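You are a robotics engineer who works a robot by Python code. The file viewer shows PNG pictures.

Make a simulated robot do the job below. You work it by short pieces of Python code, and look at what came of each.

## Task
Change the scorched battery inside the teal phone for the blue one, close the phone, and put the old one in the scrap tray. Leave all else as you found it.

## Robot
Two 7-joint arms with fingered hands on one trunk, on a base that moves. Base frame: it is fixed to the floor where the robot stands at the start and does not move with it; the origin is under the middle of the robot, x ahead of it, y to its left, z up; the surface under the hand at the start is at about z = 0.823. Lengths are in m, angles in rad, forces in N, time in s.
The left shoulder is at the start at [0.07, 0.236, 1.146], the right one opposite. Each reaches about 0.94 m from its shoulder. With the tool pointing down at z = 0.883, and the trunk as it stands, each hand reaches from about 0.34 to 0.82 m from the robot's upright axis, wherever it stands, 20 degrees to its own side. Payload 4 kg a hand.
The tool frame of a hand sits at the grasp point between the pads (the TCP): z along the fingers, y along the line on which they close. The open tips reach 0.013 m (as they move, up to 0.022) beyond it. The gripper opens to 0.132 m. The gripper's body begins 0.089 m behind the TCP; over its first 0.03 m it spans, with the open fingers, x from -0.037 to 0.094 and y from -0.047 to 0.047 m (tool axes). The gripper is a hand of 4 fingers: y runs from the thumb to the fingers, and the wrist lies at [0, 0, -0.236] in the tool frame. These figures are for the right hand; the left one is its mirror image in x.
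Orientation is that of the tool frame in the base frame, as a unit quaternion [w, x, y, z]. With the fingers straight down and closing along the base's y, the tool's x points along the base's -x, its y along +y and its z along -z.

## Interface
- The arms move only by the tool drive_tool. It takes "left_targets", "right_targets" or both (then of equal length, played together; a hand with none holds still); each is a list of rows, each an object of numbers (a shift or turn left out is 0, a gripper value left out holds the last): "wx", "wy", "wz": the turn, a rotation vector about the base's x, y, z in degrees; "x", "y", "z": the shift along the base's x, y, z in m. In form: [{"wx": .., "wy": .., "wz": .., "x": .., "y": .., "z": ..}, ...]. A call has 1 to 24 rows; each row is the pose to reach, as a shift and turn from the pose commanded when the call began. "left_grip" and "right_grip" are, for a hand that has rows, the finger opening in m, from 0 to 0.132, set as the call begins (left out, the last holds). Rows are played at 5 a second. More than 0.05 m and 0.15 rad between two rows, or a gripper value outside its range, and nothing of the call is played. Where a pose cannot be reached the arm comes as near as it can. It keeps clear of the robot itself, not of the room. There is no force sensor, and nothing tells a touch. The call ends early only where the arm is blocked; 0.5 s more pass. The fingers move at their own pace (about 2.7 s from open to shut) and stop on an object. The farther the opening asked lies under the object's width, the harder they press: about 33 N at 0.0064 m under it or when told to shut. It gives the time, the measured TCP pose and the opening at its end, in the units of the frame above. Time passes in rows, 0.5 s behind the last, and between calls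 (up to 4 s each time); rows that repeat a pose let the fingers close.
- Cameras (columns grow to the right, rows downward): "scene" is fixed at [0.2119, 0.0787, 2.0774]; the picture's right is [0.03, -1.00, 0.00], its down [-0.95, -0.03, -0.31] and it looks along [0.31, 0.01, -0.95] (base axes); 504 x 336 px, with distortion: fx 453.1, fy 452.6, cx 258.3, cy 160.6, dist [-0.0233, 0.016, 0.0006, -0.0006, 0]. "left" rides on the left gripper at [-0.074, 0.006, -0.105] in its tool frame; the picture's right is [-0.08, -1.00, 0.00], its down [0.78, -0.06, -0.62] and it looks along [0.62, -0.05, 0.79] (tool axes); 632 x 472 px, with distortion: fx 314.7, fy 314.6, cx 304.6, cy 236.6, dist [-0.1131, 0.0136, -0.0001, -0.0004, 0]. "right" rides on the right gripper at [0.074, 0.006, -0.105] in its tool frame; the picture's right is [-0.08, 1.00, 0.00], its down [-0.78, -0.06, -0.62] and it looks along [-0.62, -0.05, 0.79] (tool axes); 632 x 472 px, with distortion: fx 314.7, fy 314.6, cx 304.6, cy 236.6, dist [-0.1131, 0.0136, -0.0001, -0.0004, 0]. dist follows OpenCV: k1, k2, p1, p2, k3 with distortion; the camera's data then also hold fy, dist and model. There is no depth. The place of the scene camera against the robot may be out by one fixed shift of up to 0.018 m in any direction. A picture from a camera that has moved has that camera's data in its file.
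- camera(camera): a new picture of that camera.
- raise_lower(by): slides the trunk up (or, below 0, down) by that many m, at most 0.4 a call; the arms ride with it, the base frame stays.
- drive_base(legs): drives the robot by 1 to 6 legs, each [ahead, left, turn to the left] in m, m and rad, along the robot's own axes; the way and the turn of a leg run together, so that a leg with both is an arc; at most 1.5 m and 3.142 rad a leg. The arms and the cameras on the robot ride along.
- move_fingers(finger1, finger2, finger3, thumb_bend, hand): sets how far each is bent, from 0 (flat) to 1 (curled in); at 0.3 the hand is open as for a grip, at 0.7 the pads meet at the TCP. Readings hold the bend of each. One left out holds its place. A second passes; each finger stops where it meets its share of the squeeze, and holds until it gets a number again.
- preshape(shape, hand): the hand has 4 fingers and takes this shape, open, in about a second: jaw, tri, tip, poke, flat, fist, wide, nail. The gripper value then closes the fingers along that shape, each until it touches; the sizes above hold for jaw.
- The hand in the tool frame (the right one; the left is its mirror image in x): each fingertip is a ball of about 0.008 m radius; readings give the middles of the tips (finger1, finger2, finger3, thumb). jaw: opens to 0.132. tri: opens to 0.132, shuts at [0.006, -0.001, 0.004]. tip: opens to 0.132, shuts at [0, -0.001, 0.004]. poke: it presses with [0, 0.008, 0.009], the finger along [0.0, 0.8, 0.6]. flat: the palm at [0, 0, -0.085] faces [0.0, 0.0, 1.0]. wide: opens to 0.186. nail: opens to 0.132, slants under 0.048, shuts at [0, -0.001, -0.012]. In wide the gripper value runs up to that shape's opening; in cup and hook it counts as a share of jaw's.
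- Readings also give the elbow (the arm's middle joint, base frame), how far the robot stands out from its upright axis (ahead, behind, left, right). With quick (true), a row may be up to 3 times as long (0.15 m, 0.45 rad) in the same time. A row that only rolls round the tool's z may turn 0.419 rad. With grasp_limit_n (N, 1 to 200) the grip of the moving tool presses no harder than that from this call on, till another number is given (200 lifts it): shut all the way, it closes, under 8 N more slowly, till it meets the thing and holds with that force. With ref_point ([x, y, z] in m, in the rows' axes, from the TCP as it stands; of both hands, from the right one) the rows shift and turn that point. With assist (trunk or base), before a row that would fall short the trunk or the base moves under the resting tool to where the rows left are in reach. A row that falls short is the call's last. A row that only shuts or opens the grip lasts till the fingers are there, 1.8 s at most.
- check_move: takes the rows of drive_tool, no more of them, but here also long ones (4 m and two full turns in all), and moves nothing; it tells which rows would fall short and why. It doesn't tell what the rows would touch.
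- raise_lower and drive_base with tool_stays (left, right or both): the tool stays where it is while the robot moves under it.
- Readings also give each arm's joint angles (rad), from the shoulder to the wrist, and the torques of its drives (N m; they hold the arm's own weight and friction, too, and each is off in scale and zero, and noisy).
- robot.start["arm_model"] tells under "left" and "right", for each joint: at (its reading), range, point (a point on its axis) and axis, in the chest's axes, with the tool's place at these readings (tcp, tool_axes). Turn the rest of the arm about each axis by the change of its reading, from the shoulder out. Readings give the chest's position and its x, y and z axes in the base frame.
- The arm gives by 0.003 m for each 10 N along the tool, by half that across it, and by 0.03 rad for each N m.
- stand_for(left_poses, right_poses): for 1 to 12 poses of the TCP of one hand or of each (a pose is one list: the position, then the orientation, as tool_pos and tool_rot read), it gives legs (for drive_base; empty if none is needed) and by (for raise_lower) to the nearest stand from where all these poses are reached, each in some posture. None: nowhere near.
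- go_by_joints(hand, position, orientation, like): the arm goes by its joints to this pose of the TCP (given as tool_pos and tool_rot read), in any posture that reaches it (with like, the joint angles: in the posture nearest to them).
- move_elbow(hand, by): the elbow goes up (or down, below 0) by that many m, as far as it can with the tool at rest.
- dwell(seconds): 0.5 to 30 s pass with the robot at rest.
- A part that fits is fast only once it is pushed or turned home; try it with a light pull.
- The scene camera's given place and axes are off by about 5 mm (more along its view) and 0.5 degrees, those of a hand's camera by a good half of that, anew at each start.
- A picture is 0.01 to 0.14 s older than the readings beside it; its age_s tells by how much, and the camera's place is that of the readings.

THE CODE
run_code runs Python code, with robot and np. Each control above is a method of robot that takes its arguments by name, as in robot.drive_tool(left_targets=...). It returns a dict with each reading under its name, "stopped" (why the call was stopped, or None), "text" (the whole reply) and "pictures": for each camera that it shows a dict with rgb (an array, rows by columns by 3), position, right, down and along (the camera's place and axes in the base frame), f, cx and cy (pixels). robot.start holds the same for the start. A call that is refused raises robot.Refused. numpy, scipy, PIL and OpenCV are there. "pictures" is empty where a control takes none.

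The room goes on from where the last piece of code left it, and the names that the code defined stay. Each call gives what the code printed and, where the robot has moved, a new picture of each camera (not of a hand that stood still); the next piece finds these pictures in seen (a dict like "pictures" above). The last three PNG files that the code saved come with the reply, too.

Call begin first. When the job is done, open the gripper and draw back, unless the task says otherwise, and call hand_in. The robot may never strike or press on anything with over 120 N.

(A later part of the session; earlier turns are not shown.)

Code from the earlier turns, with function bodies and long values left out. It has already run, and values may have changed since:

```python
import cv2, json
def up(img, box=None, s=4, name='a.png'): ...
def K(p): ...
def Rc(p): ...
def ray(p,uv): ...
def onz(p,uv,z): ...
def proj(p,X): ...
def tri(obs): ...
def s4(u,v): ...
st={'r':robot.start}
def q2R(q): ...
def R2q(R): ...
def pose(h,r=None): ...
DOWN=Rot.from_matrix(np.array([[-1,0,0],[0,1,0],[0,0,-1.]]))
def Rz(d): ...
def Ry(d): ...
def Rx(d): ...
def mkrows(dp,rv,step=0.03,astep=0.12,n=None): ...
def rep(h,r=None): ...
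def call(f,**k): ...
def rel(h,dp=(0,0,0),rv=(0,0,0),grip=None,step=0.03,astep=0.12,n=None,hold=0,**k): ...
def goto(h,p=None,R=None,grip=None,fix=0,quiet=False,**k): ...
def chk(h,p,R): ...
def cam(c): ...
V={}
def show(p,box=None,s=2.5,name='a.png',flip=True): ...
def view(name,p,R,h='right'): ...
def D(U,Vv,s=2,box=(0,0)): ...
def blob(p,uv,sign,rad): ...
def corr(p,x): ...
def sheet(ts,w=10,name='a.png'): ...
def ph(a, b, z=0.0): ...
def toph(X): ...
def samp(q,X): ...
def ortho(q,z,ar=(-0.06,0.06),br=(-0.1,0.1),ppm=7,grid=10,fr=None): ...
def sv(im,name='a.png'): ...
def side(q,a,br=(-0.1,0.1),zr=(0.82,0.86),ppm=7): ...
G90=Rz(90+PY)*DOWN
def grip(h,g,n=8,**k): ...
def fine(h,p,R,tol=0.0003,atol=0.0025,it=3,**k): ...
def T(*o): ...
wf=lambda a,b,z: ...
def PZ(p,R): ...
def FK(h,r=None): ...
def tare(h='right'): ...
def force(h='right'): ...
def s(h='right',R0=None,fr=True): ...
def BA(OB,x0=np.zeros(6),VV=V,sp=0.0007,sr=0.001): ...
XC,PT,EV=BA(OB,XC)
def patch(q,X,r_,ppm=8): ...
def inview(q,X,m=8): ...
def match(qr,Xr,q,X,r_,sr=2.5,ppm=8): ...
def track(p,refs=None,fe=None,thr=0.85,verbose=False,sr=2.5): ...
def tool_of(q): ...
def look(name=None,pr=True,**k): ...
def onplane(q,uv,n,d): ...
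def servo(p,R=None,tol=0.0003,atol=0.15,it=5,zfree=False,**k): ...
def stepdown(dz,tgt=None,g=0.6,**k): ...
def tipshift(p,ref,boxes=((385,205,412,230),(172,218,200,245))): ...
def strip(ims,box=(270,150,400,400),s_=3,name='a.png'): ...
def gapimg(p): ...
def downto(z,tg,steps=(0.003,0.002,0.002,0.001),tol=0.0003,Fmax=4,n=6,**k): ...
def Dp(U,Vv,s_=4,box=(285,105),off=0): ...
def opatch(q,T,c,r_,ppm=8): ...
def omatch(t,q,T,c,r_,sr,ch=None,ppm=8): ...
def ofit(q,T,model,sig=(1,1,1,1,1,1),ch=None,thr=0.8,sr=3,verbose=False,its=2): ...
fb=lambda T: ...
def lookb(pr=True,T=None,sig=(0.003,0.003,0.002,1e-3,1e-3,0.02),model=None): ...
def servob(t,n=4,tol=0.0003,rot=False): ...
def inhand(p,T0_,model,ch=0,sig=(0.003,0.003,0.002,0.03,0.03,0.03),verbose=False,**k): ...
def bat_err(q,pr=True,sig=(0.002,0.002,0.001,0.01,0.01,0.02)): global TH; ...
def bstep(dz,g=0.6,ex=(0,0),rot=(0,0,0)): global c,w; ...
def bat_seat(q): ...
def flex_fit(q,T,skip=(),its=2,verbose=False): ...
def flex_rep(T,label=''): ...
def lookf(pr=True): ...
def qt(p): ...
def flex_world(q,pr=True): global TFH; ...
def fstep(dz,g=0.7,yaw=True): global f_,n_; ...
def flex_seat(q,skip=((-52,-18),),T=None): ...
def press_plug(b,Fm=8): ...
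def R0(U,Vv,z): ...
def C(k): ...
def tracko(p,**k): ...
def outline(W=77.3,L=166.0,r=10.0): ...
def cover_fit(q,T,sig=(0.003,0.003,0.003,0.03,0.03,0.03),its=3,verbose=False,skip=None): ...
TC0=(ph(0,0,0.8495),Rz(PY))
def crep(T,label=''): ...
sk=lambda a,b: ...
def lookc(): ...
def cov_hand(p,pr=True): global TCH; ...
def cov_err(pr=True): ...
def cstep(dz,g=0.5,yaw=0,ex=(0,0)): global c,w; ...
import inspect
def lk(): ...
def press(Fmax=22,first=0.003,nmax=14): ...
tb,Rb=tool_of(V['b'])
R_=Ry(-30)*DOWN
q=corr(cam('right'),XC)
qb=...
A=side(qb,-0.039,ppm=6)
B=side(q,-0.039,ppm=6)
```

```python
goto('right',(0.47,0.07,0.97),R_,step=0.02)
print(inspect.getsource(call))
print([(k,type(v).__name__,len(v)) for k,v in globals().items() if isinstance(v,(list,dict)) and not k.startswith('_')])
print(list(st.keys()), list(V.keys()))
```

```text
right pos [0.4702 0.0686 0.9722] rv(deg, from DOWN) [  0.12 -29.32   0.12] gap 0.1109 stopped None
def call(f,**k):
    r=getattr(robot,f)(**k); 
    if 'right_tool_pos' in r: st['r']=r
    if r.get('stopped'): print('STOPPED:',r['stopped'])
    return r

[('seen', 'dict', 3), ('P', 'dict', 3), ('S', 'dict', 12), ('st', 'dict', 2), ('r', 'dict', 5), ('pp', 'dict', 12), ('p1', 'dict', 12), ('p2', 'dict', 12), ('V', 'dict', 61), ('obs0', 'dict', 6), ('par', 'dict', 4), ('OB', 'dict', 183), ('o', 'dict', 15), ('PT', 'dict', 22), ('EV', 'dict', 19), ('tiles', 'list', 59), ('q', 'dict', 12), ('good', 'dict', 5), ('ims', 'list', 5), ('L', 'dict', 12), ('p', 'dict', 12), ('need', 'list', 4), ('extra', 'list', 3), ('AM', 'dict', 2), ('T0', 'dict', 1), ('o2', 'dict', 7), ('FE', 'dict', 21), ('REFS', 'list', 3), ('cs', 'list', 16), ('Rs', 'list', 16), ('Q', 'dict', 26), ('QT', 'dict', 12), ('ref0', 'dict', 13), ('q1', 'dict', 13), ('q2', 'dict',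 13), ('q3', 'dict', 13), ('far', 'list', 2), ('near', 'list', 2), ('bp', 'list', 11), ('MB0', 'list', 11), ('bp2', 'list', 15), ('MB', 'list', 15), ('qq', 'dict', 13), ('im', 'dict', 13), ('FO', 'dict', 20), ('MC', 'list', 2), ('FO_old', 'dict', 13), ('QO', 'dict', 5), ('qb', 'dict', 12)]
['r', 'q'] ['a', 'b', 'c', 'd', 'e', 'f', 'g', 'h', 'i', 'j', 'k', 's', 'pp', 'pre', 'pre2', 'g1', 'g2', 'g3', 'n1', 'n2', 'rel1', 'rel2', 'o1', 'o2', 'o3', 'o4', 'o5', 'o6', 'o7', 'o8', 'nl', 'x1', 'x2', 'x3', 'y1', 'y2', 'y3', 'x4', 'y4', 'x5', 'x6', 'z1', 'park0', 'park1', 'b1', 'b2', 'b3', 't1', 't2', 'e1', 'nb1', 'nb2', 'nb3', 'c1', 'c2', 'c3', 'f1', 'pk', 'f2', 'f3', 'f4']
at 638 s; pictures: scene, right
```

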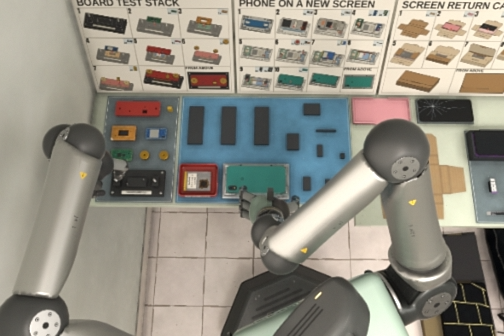

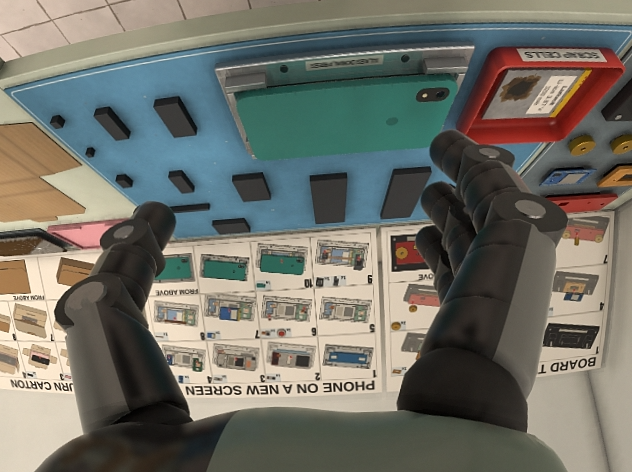

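```python
goto('right',ph(-0.001,0,0.95),G90,step=0.02,astep=0.1,grip=0.095)
goto('right',ph(-0.001,0,0.872),G90,step=0.02,hold=2)
tare(); p,F=lk()
d=ph(-0.001,0,0.8535)-ph(*p)
rel('right',d,n=4,hold=2); tare(); lk()
T_=cover_fit(st['q'],TC0,skip=sk); crep(T_)
```

```text
right pos [0.5504 0.1087 0.9491] rv(deg, from DOWN) [-0.13 -0.13 91.38] gap 0.0952 stopped None
right pos [0.5524 0.1066 0.8706] rv(deg, from DOWN) [-0.   -0.38 91.13] gap 0.0952 stopped None
tool [ -0.3   0.  870.7] meas z 870.6 n 17 F [-0. -0. -0.] tips [[55.0, 6.0], [55.3, 4.1], [55.3, 5.4], [-56.9, 4.2]]
tool [ -0.9   0.2 853.4] meas z 853.4 n 16 F [-0. -0. -0.] tips [[55.0, 6.0], [55.3, 4.1], [55.3, 5.4], [-56.9, 4.2]]
 cover [ 0.1 -0.1 -0. ] [ 0.03 -0.07 -0.07]
at 644 s; pictures: scene, right
```

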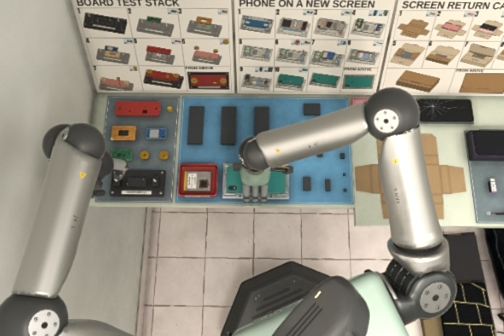

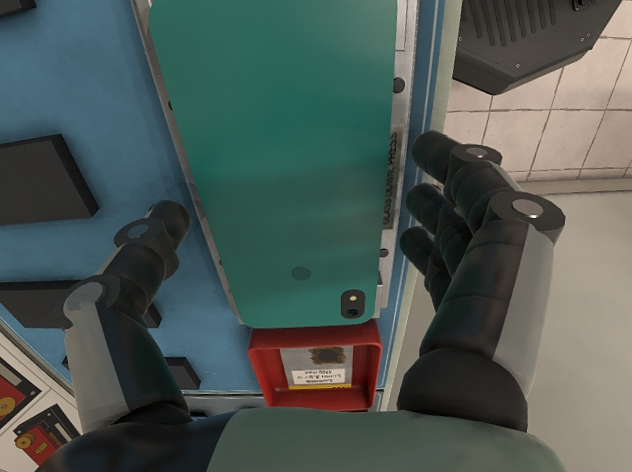

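```python
grip('right',0.066,n=14,grasp_limit_n=1.5)
tare(); lk(); crep(cover_fit(st['q'],TC0,skip=sk)); qa=st['q']
for i in range(3):
    rel('right',(0,0,0.0008),n=1,hold=3); lk(); cc,ww=crep(cover_fit(st['q'],TC0,skip=sk))
    if cc[2]>0.8: break
sv(np.hstack([qa['rgb'],st['q']['rgb']]),'pull.png')
```

```text
grip 0.066 gap 0.0768 tips [[0.0226, 0.0452, 0.0063], [-0.0007, 0.0459, 0.0049], [-0.023, 0.045, 0.0051], [-0.0001, -0.052, 0.0037]] [0.48, 0.48, 0.48, 0.46]
tool [ -1.4   0.2 853.7] meas z 853.6 n 15 F [-0. -0. -0.] tips [[45.2, 6.3], [45.9, 4.9], [45.0, 5.1], [-52.0, 3.7]]
 cover [ 0.04 -0.02 -0.01] [-0.02 -0.07 -0.09]
tool [ -1.3   0.2 853.6] meas z 853.6 n 16 F [-0.  -0.6 -1.3] tips [[45.2, 6.3], [45.9, 4.9], [45.0, 5.1], [-52.0, 3.7]]
 cover [ 0.08 -0.02 -0.1 ] [ 0.02 -0.1  -0.07]
tool [ -2.2   0.2 855. ] meas z 855.3 n 16 F [-1.  -0.  -0.6] tips [[43.8, 5.9], [44.8, 5.1], [44.3, 5.3], [-50.8, 3.6]]
 cover [ 0.2  -0.05 -0.03] [ 0.04 -0.01 -0.06]
tool [ -2.    0.3 855. ] meas z 855.3 n 16 F [-1.  -0.2 -1.5] tips [[43.8, 5.9], [44.8, 5.1], [44.3, 5.3], [-50.8, 3.6]]
 cover [ 0.21  0.02 -0.13] [ 0.05 -0.03 -0.06]
at 652 s; pictures: scene, right, pull.png
```

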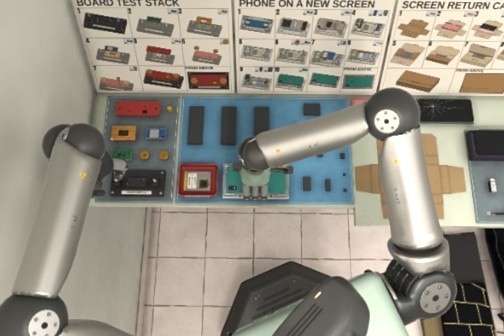

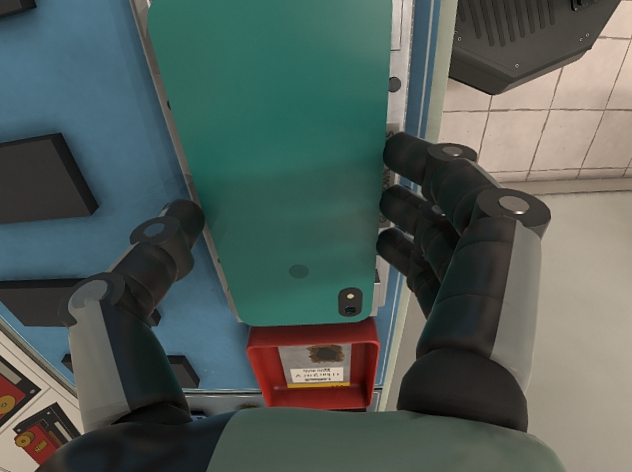

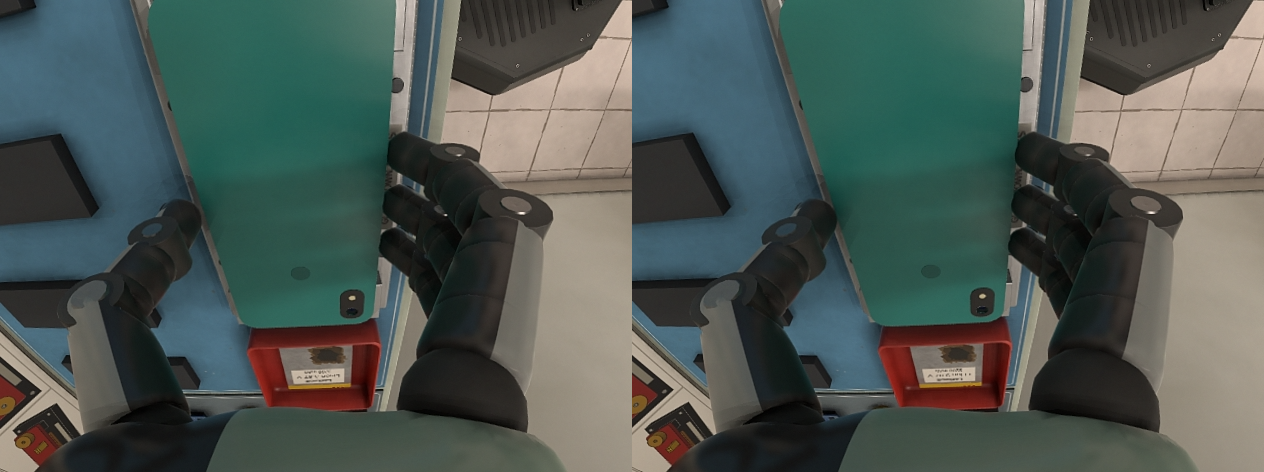

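```python
rel('right',(0,0,-0.002),n=1,hold=3); lk()
for i in range(3):
    r=rel('right',(0,0,0),n=8); print(r['right_finger_gap'],r['right_fingertips'])
tare(); lk(); crep(cover_fit(st['q'],TC0,skip=sk)); qa=st['q']
sv(qa['rgb'],'pull.png')
```

```text
tool [ -2.2   0.  853.9] meas z 854.3 n 9 F [-1.6 -0.2  1.1] tips [[43.8, 5.9], [44.8, 5.1], [44.3, 5.3], [-50.8, 3.6]]
0.0756 [[0.023, 0.0438, 0.0059], [0.0002, 0.0448, 0.0051], [-0.0236, 0.0443, 0.0053], [0.0005, -0.0508, 0.0036]]
0.0756 [[0.023, 0.0438, 0.0059], [0.0002, 0.0448, 0.0051], [-0.0236, 0.0443, 0.0053], [0.0005, -0.0508, 0.0036]]
0.0756 [[0.023, 0.0438, 0.0059], [0.0002, 0.0448, 0.0051], [-0.0236, 0.0443, 0.0053], [0.0005, -0.0508, 0.0036]]
tool [ -2.2   0.1 853.8] meas z 854.3 n 10 F [-0. -0. -0.] tips [[43.8, 5.9], [44.8, 5.1], [44.3, 5.3], [-50.8, 3.6]]
 cover [ 0.13  0.02 -0.03] [ 0.05 -0.17 -0.08]
at 658 s; pictures: scene, pull.png
```

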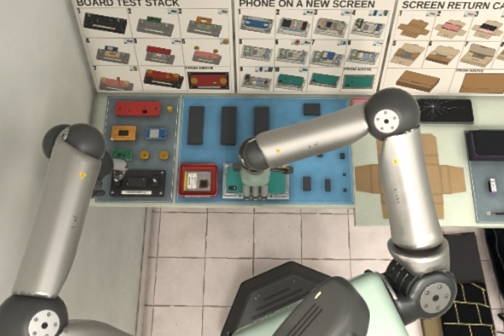

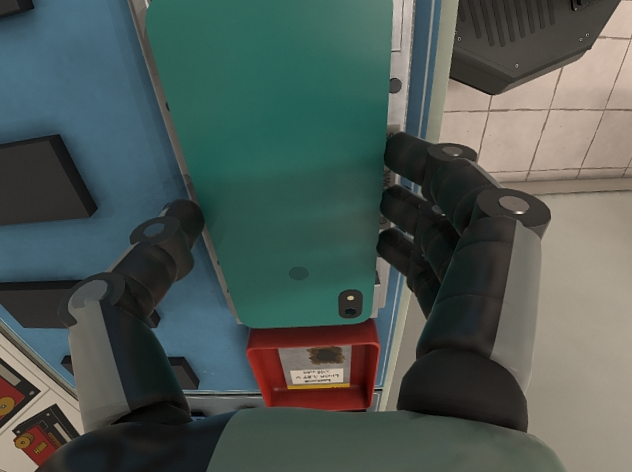

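```python
grip('right',0.066,n=14,grasp_limit_n=4)
tare(); lk(); crep(cover_fit(st['q'],TC0,skip=sk)); qa=st['q']
for i in range(4):
    rel('right',(0,0,0.0009),n=1,hold=3); lk(); cc,ww=crep(cover_fit(st['q'],TC0,skip=sk))
    if cc[2]>0.6 or force()[2]<-4: break
sv(np.hstack([qa['rgb'],st['q']['rgb']]),'pull.png')
```

```text
grip 0.066 gap 0.0742 tips [[0.0235, 0.043, 0.0055], [-0.0002, 0.0431, 0.0041], [-0.0233, 0.0431, 0.0048], [-0.0009, -0.0486, 0.0045]] [0.48, 0.49, 0.49, 0.47]
tool [ -2.2   0.1 853.9] meas z 854.3 n 8 F [-0. -0. -0.] tips [[43.0, 5.5], [43.1, 4.1], [43.1, 4.8], [-48.6, 4.5]]
 cover [ 0.19 -0.07  0.1 ] [ 0.03 -0.06 -0.06]
tool [ -2.2   0.1 854. ] meas z 854.5 n 11 F [-0.1  0.1 -1.9] tips [[43.0, 5.5], [43.1, 4.1], [43.1, 4.8], [-48.6, 4.5]]
 cover [ 0.19 -0.07 -0.06] [ 0.07 -0.02 -0.09]
tool [ -2.2   0.1 854.8] meas z 856.3 n 16 F [ 0.   0.2 -2. ] tips [[43.0, 5.5], [43.1, 4.1], [43.1, 4.8], [-48.6, 4.5]]
 cover [ 0.15 -0.14  0.01] [ 0.01 -0.   -0.05]
tool [ -2.2   0.  855.2] meas z 856.8 n 17 F [-0.   0.5 -3.1] tips [[43.0, 5.5], [43.1, 4.1], [43.1, 4.8], [-48.6, 4.5]]
 cover [ 0.17 -0.03 -0.18] [ 0.08 -0.04 -0.07]
tool [ -2.4   0.  855.8] meas z 854.2 n 17 F [ 0.4  0.8 -2.8] tips [[43.0, 5.5], [43.1, 4.1], [43.1, 4.8], [-48.6, 4.5]]
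 cover [ 0.09 -0.1  -0.  ] [ 0.02  0.03 -0.07]
at 665 s; pictures: scene, pull.png
```

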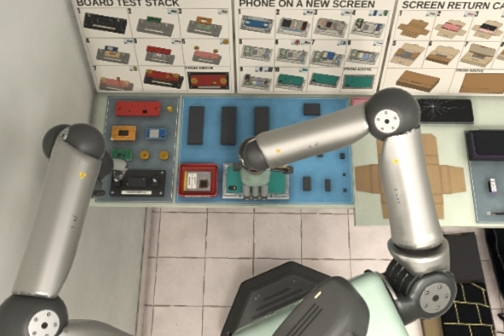

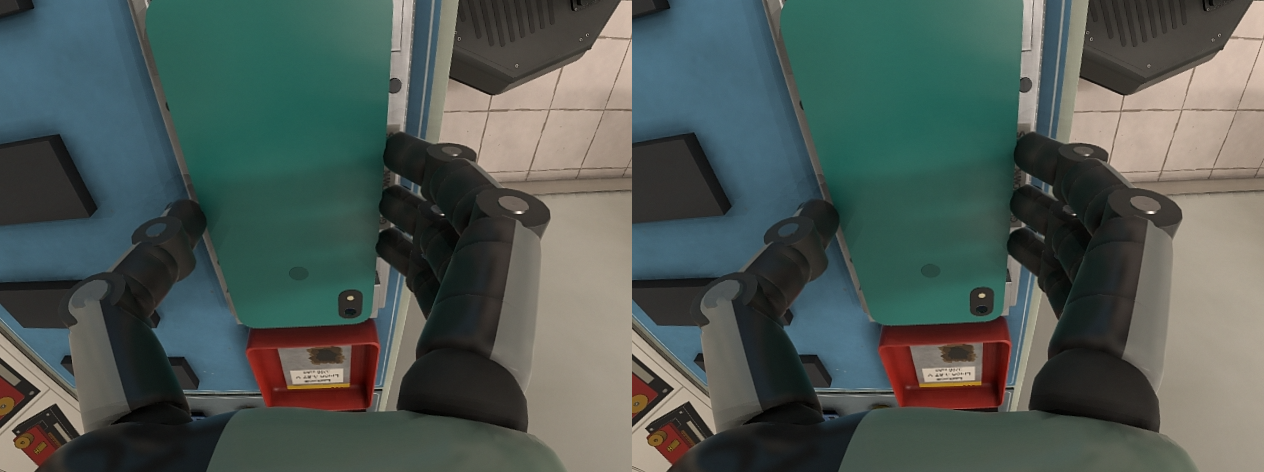

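```python
rel('right',(0,0,-0.002),n=1,hold=2)
grip('right',0.095,n=8,grasp_limit_n=200)
rel('right',(0.002,0,0.022),n=3,hold=1)
grip('right',0.022,n=10)
p,F=lk(); rel('right',ph(0,0,0.869)-ph(*p),n=2,hold=2); tare(); lk()
im1=press(Fmax=20)
rel('right',(0,0,0.007),n=2,hold=1)
grip('right',0.11,n=12)
q=tracko(cam('right')); crep(cover_fit(q,TC0,skip=sk))
```

```text
grip 0.095 gap 0.094 tips [[0.0229, 0.0554, 0.0065], [-0.0006, 0.0548, 0.006], [-0.0232, 0.0551, 0.0061], [0.0003, -0.0572, 0.0041]] [0.42, 0.42, 0.41, 0.43]
grip 0.022 gap 0.0226 tips [[0.023, 0.0188, 0.0053], [-0.0002, 0.018, 0.005], [-0.0233, 0.0195, 0.0054], [0.0, -0.021, 0.0033]] [0.64, 0.64, 0.64, 0.63]
tool [ -0.2   0.1 877.7] meas z 878.4 n 15 F [ 2.8  0.4 -1.5] tips [[18.8, 5.3], [18.0, 5.0], [19.5, 5.4], [-21.0, 3.3]]
tool [  0.5   0.4 867.5] meas z 868.5 n 15 F [-0. -0. -0.] tips [[18.8, 5.3], [18.0, 5.0], [19.5, 5.4], [-21.0, 3.3]]
tool [  0.8   0.4 865.2] meas z 866.1 n 14 F [-0.  -0.6  0.5] tips [[18.8, 5.3], [18.0, 5.0], [19.5, 5.4], [-21.0, 3.3]]
tool [  1.3  -0.4 864.3] meas z 864.8 n 15 F [-0.5  0.2  0.7] tips [[18.8, 5.3], [18.0, 5.0], [19.5, 5.4], [-21.0, 3.3]]
tool [  1.1  -0.4 864.2] meas z 864.6 n 15 F [ 0.6 -0.5  1.6] tips [[18.8, 5.3], [18.0, 5.0], [19.5, 5.4], [-21.0, 3.3]]
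tool [  1.6  -0.3 864.4] meas z 864.8 n 14 F [ 0.6 -1.   3.2] tips [[18.8, 5.3], [19.4, 4.0], [19.5, 5.4], [-20.4, 4.3]]
tool [  1.5  -0.3 864. ] meas z 864.5 n 15 F [ 0.1 -1.2  5.5] tips [[17.2, 4.5], [17.6, 4.9], [19.5, 5.4], [-20.3, 2.7]]
tool [  1.2  -0.3 864.1] meas z 864.7 n 14 F [ 0.9 -2.   9. ] tips [[17.2, 4.5], [18.8, 4.9], [19.5, 5.4], [-20.9, 2.5]]
tool [  1.5  -0.3 864.1] meas z 864.6 n 15 F [-0.8 -2.4 14.2] tips [[20.8, 4.4], [18.8, 4.9], [19.5, 5.4], [-20.1, 3.5]]
tool [  0.8  -0.2 864.1] meas z 864.6 n 15 F [-1.4 -3.9 17.8] tips [[20.1, 5.5], [18.8, 4.9], [19.5, 5.4], [-21.2, 3.8]]
tool [  0.7  -0.1 864.3] meas z 865.1 n 15 F [-2.4 -3.9 18.7] tips [[19.8, 6.8], [20.7, 5.0], [19.5, 5.4], [-21.2, 3.8]]
tool [  0.3  -0.1 864.5] meas z 865.2 n 15 F [-3.1 -4.4 22.3] tips [[19.1, 6.0], [19.8, 5.8], [19.5, 5.4], [-21.2, 3.8]]
tool [  1.2  -0.1 864. ] meas z 864.6 n 15 F [-0.8 -4.1 19.8] tips [[17.9, 4.9], [18.2, 4.4], [17.9, 5.2], [-21.4, 3.6]]
tool [  1.5  -1.  869.2] meas z 869.9 n 15 F [-0.2 -0.7 -0.8] tips [[19.0, 5.5], [18.4, 6.0], [19.0, 5.9], [-20.3, 5.0]]
grip 0.11 gap 0.11 tips [[0.0235, 0.0626, 0.0052], [0.0001, 0.0631, 0.006], [-0.0227, 0.0628, 0.0065], [0.0002, -0.0646, 0.0047]] [0.37, 0.37, 0.37, 0.37]
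 cover [0.05 0.02 0.01] [ 0.06 -0.14 -0.08]
at 690 s; pictures: scene, right
```

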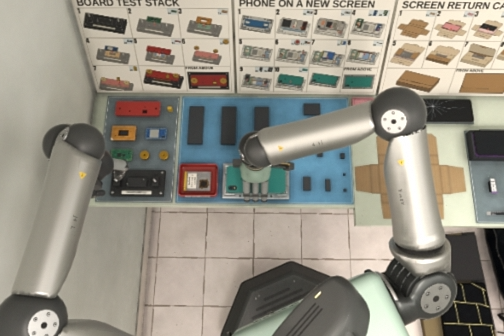

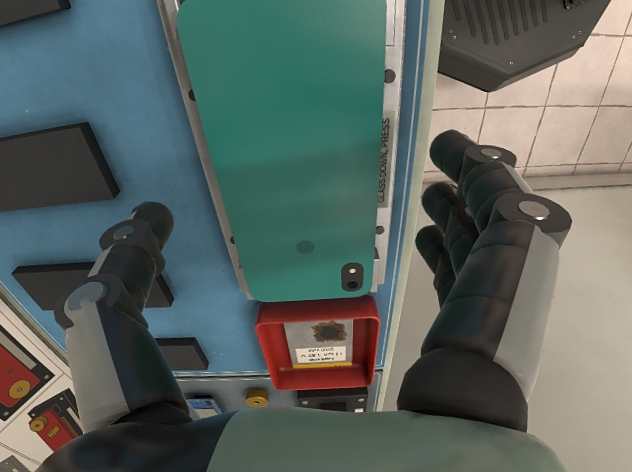

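```python
rel('right',(0,0,0.12),n=5)
goto('right',(0.47,-0.10,1.04),Rz(40)*DOWN,step=0.025,astep=0.1,grip=0.12)
print(pose('left')[0],(pose('left')[1]*DOWN.inv()).as_rotvec(degrees=True), st['r']['left_fingertips'])
grip('left',0.08,n=8)
now=cam('scene')['rgb']; s0=robot.start['pictures']['scene']['rgb']
f=lambda im: cv2.resize(im[80:240,70:504],None,fx=3,fy=3,interpolation=cv2.INTER_CUBIC)
sv(np.vstack([f(s0),f(now)]),'cmp.png')
```

```text
right pos [ 0.4678 -0.1005  1.0385] rv(deg, from DOWN) [-0.12 -0.23 39.99] gap 0.1197 stopped None
[0.4801 0.4405 1.0749] [-0.1155  0.1155 24.9581] [[-0.0234, 0.0241, 0.0053], [0.0002, 0.0233, 0.0052], [0.023, 0.0225, 0.0054], [0.0004, -0.0234, 0.0026]]
grip 0.08 gap 0.079 tips [[-0.0229, 0.047, 0.0062], [0.0004, 0.047, 0.0062], [0.0228, 0.0468, 0.0062], [0.0003, -0.0494, 0.0036]] [0.46, 0.46, 0.46, 0.47]
at 698 s; pictures: scene, right, left, cmp.png
```

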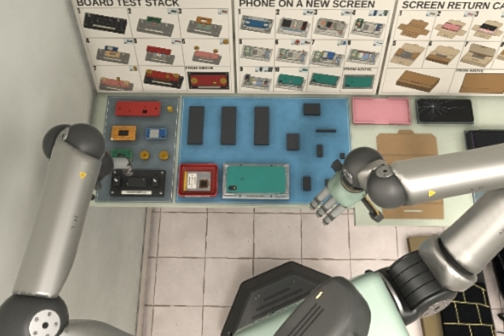

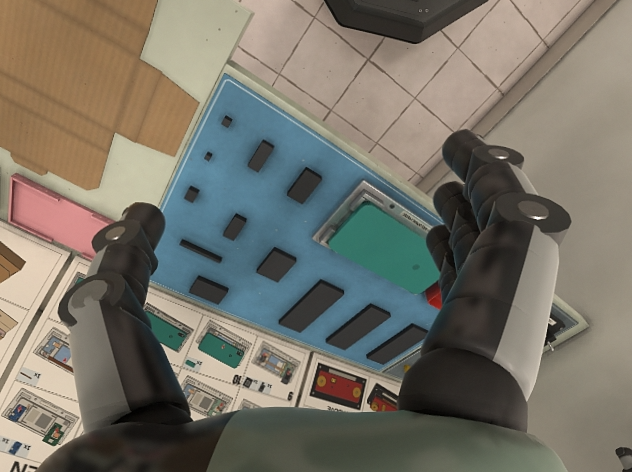

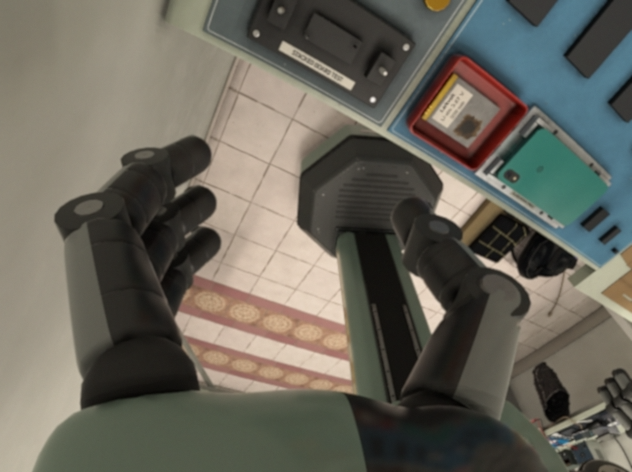

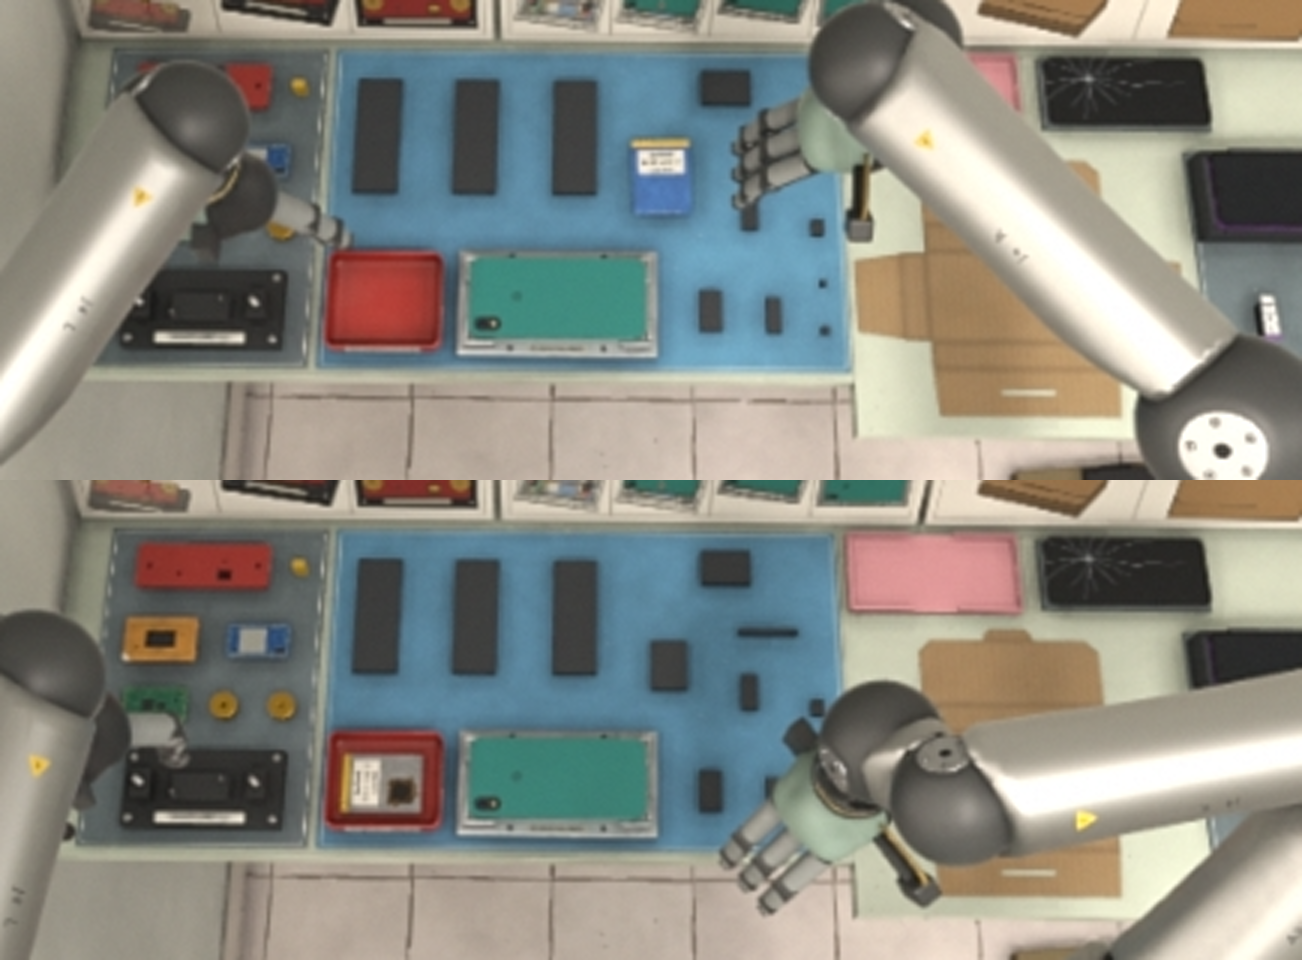

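Request:
hand_in()

```text
Handed in.
```

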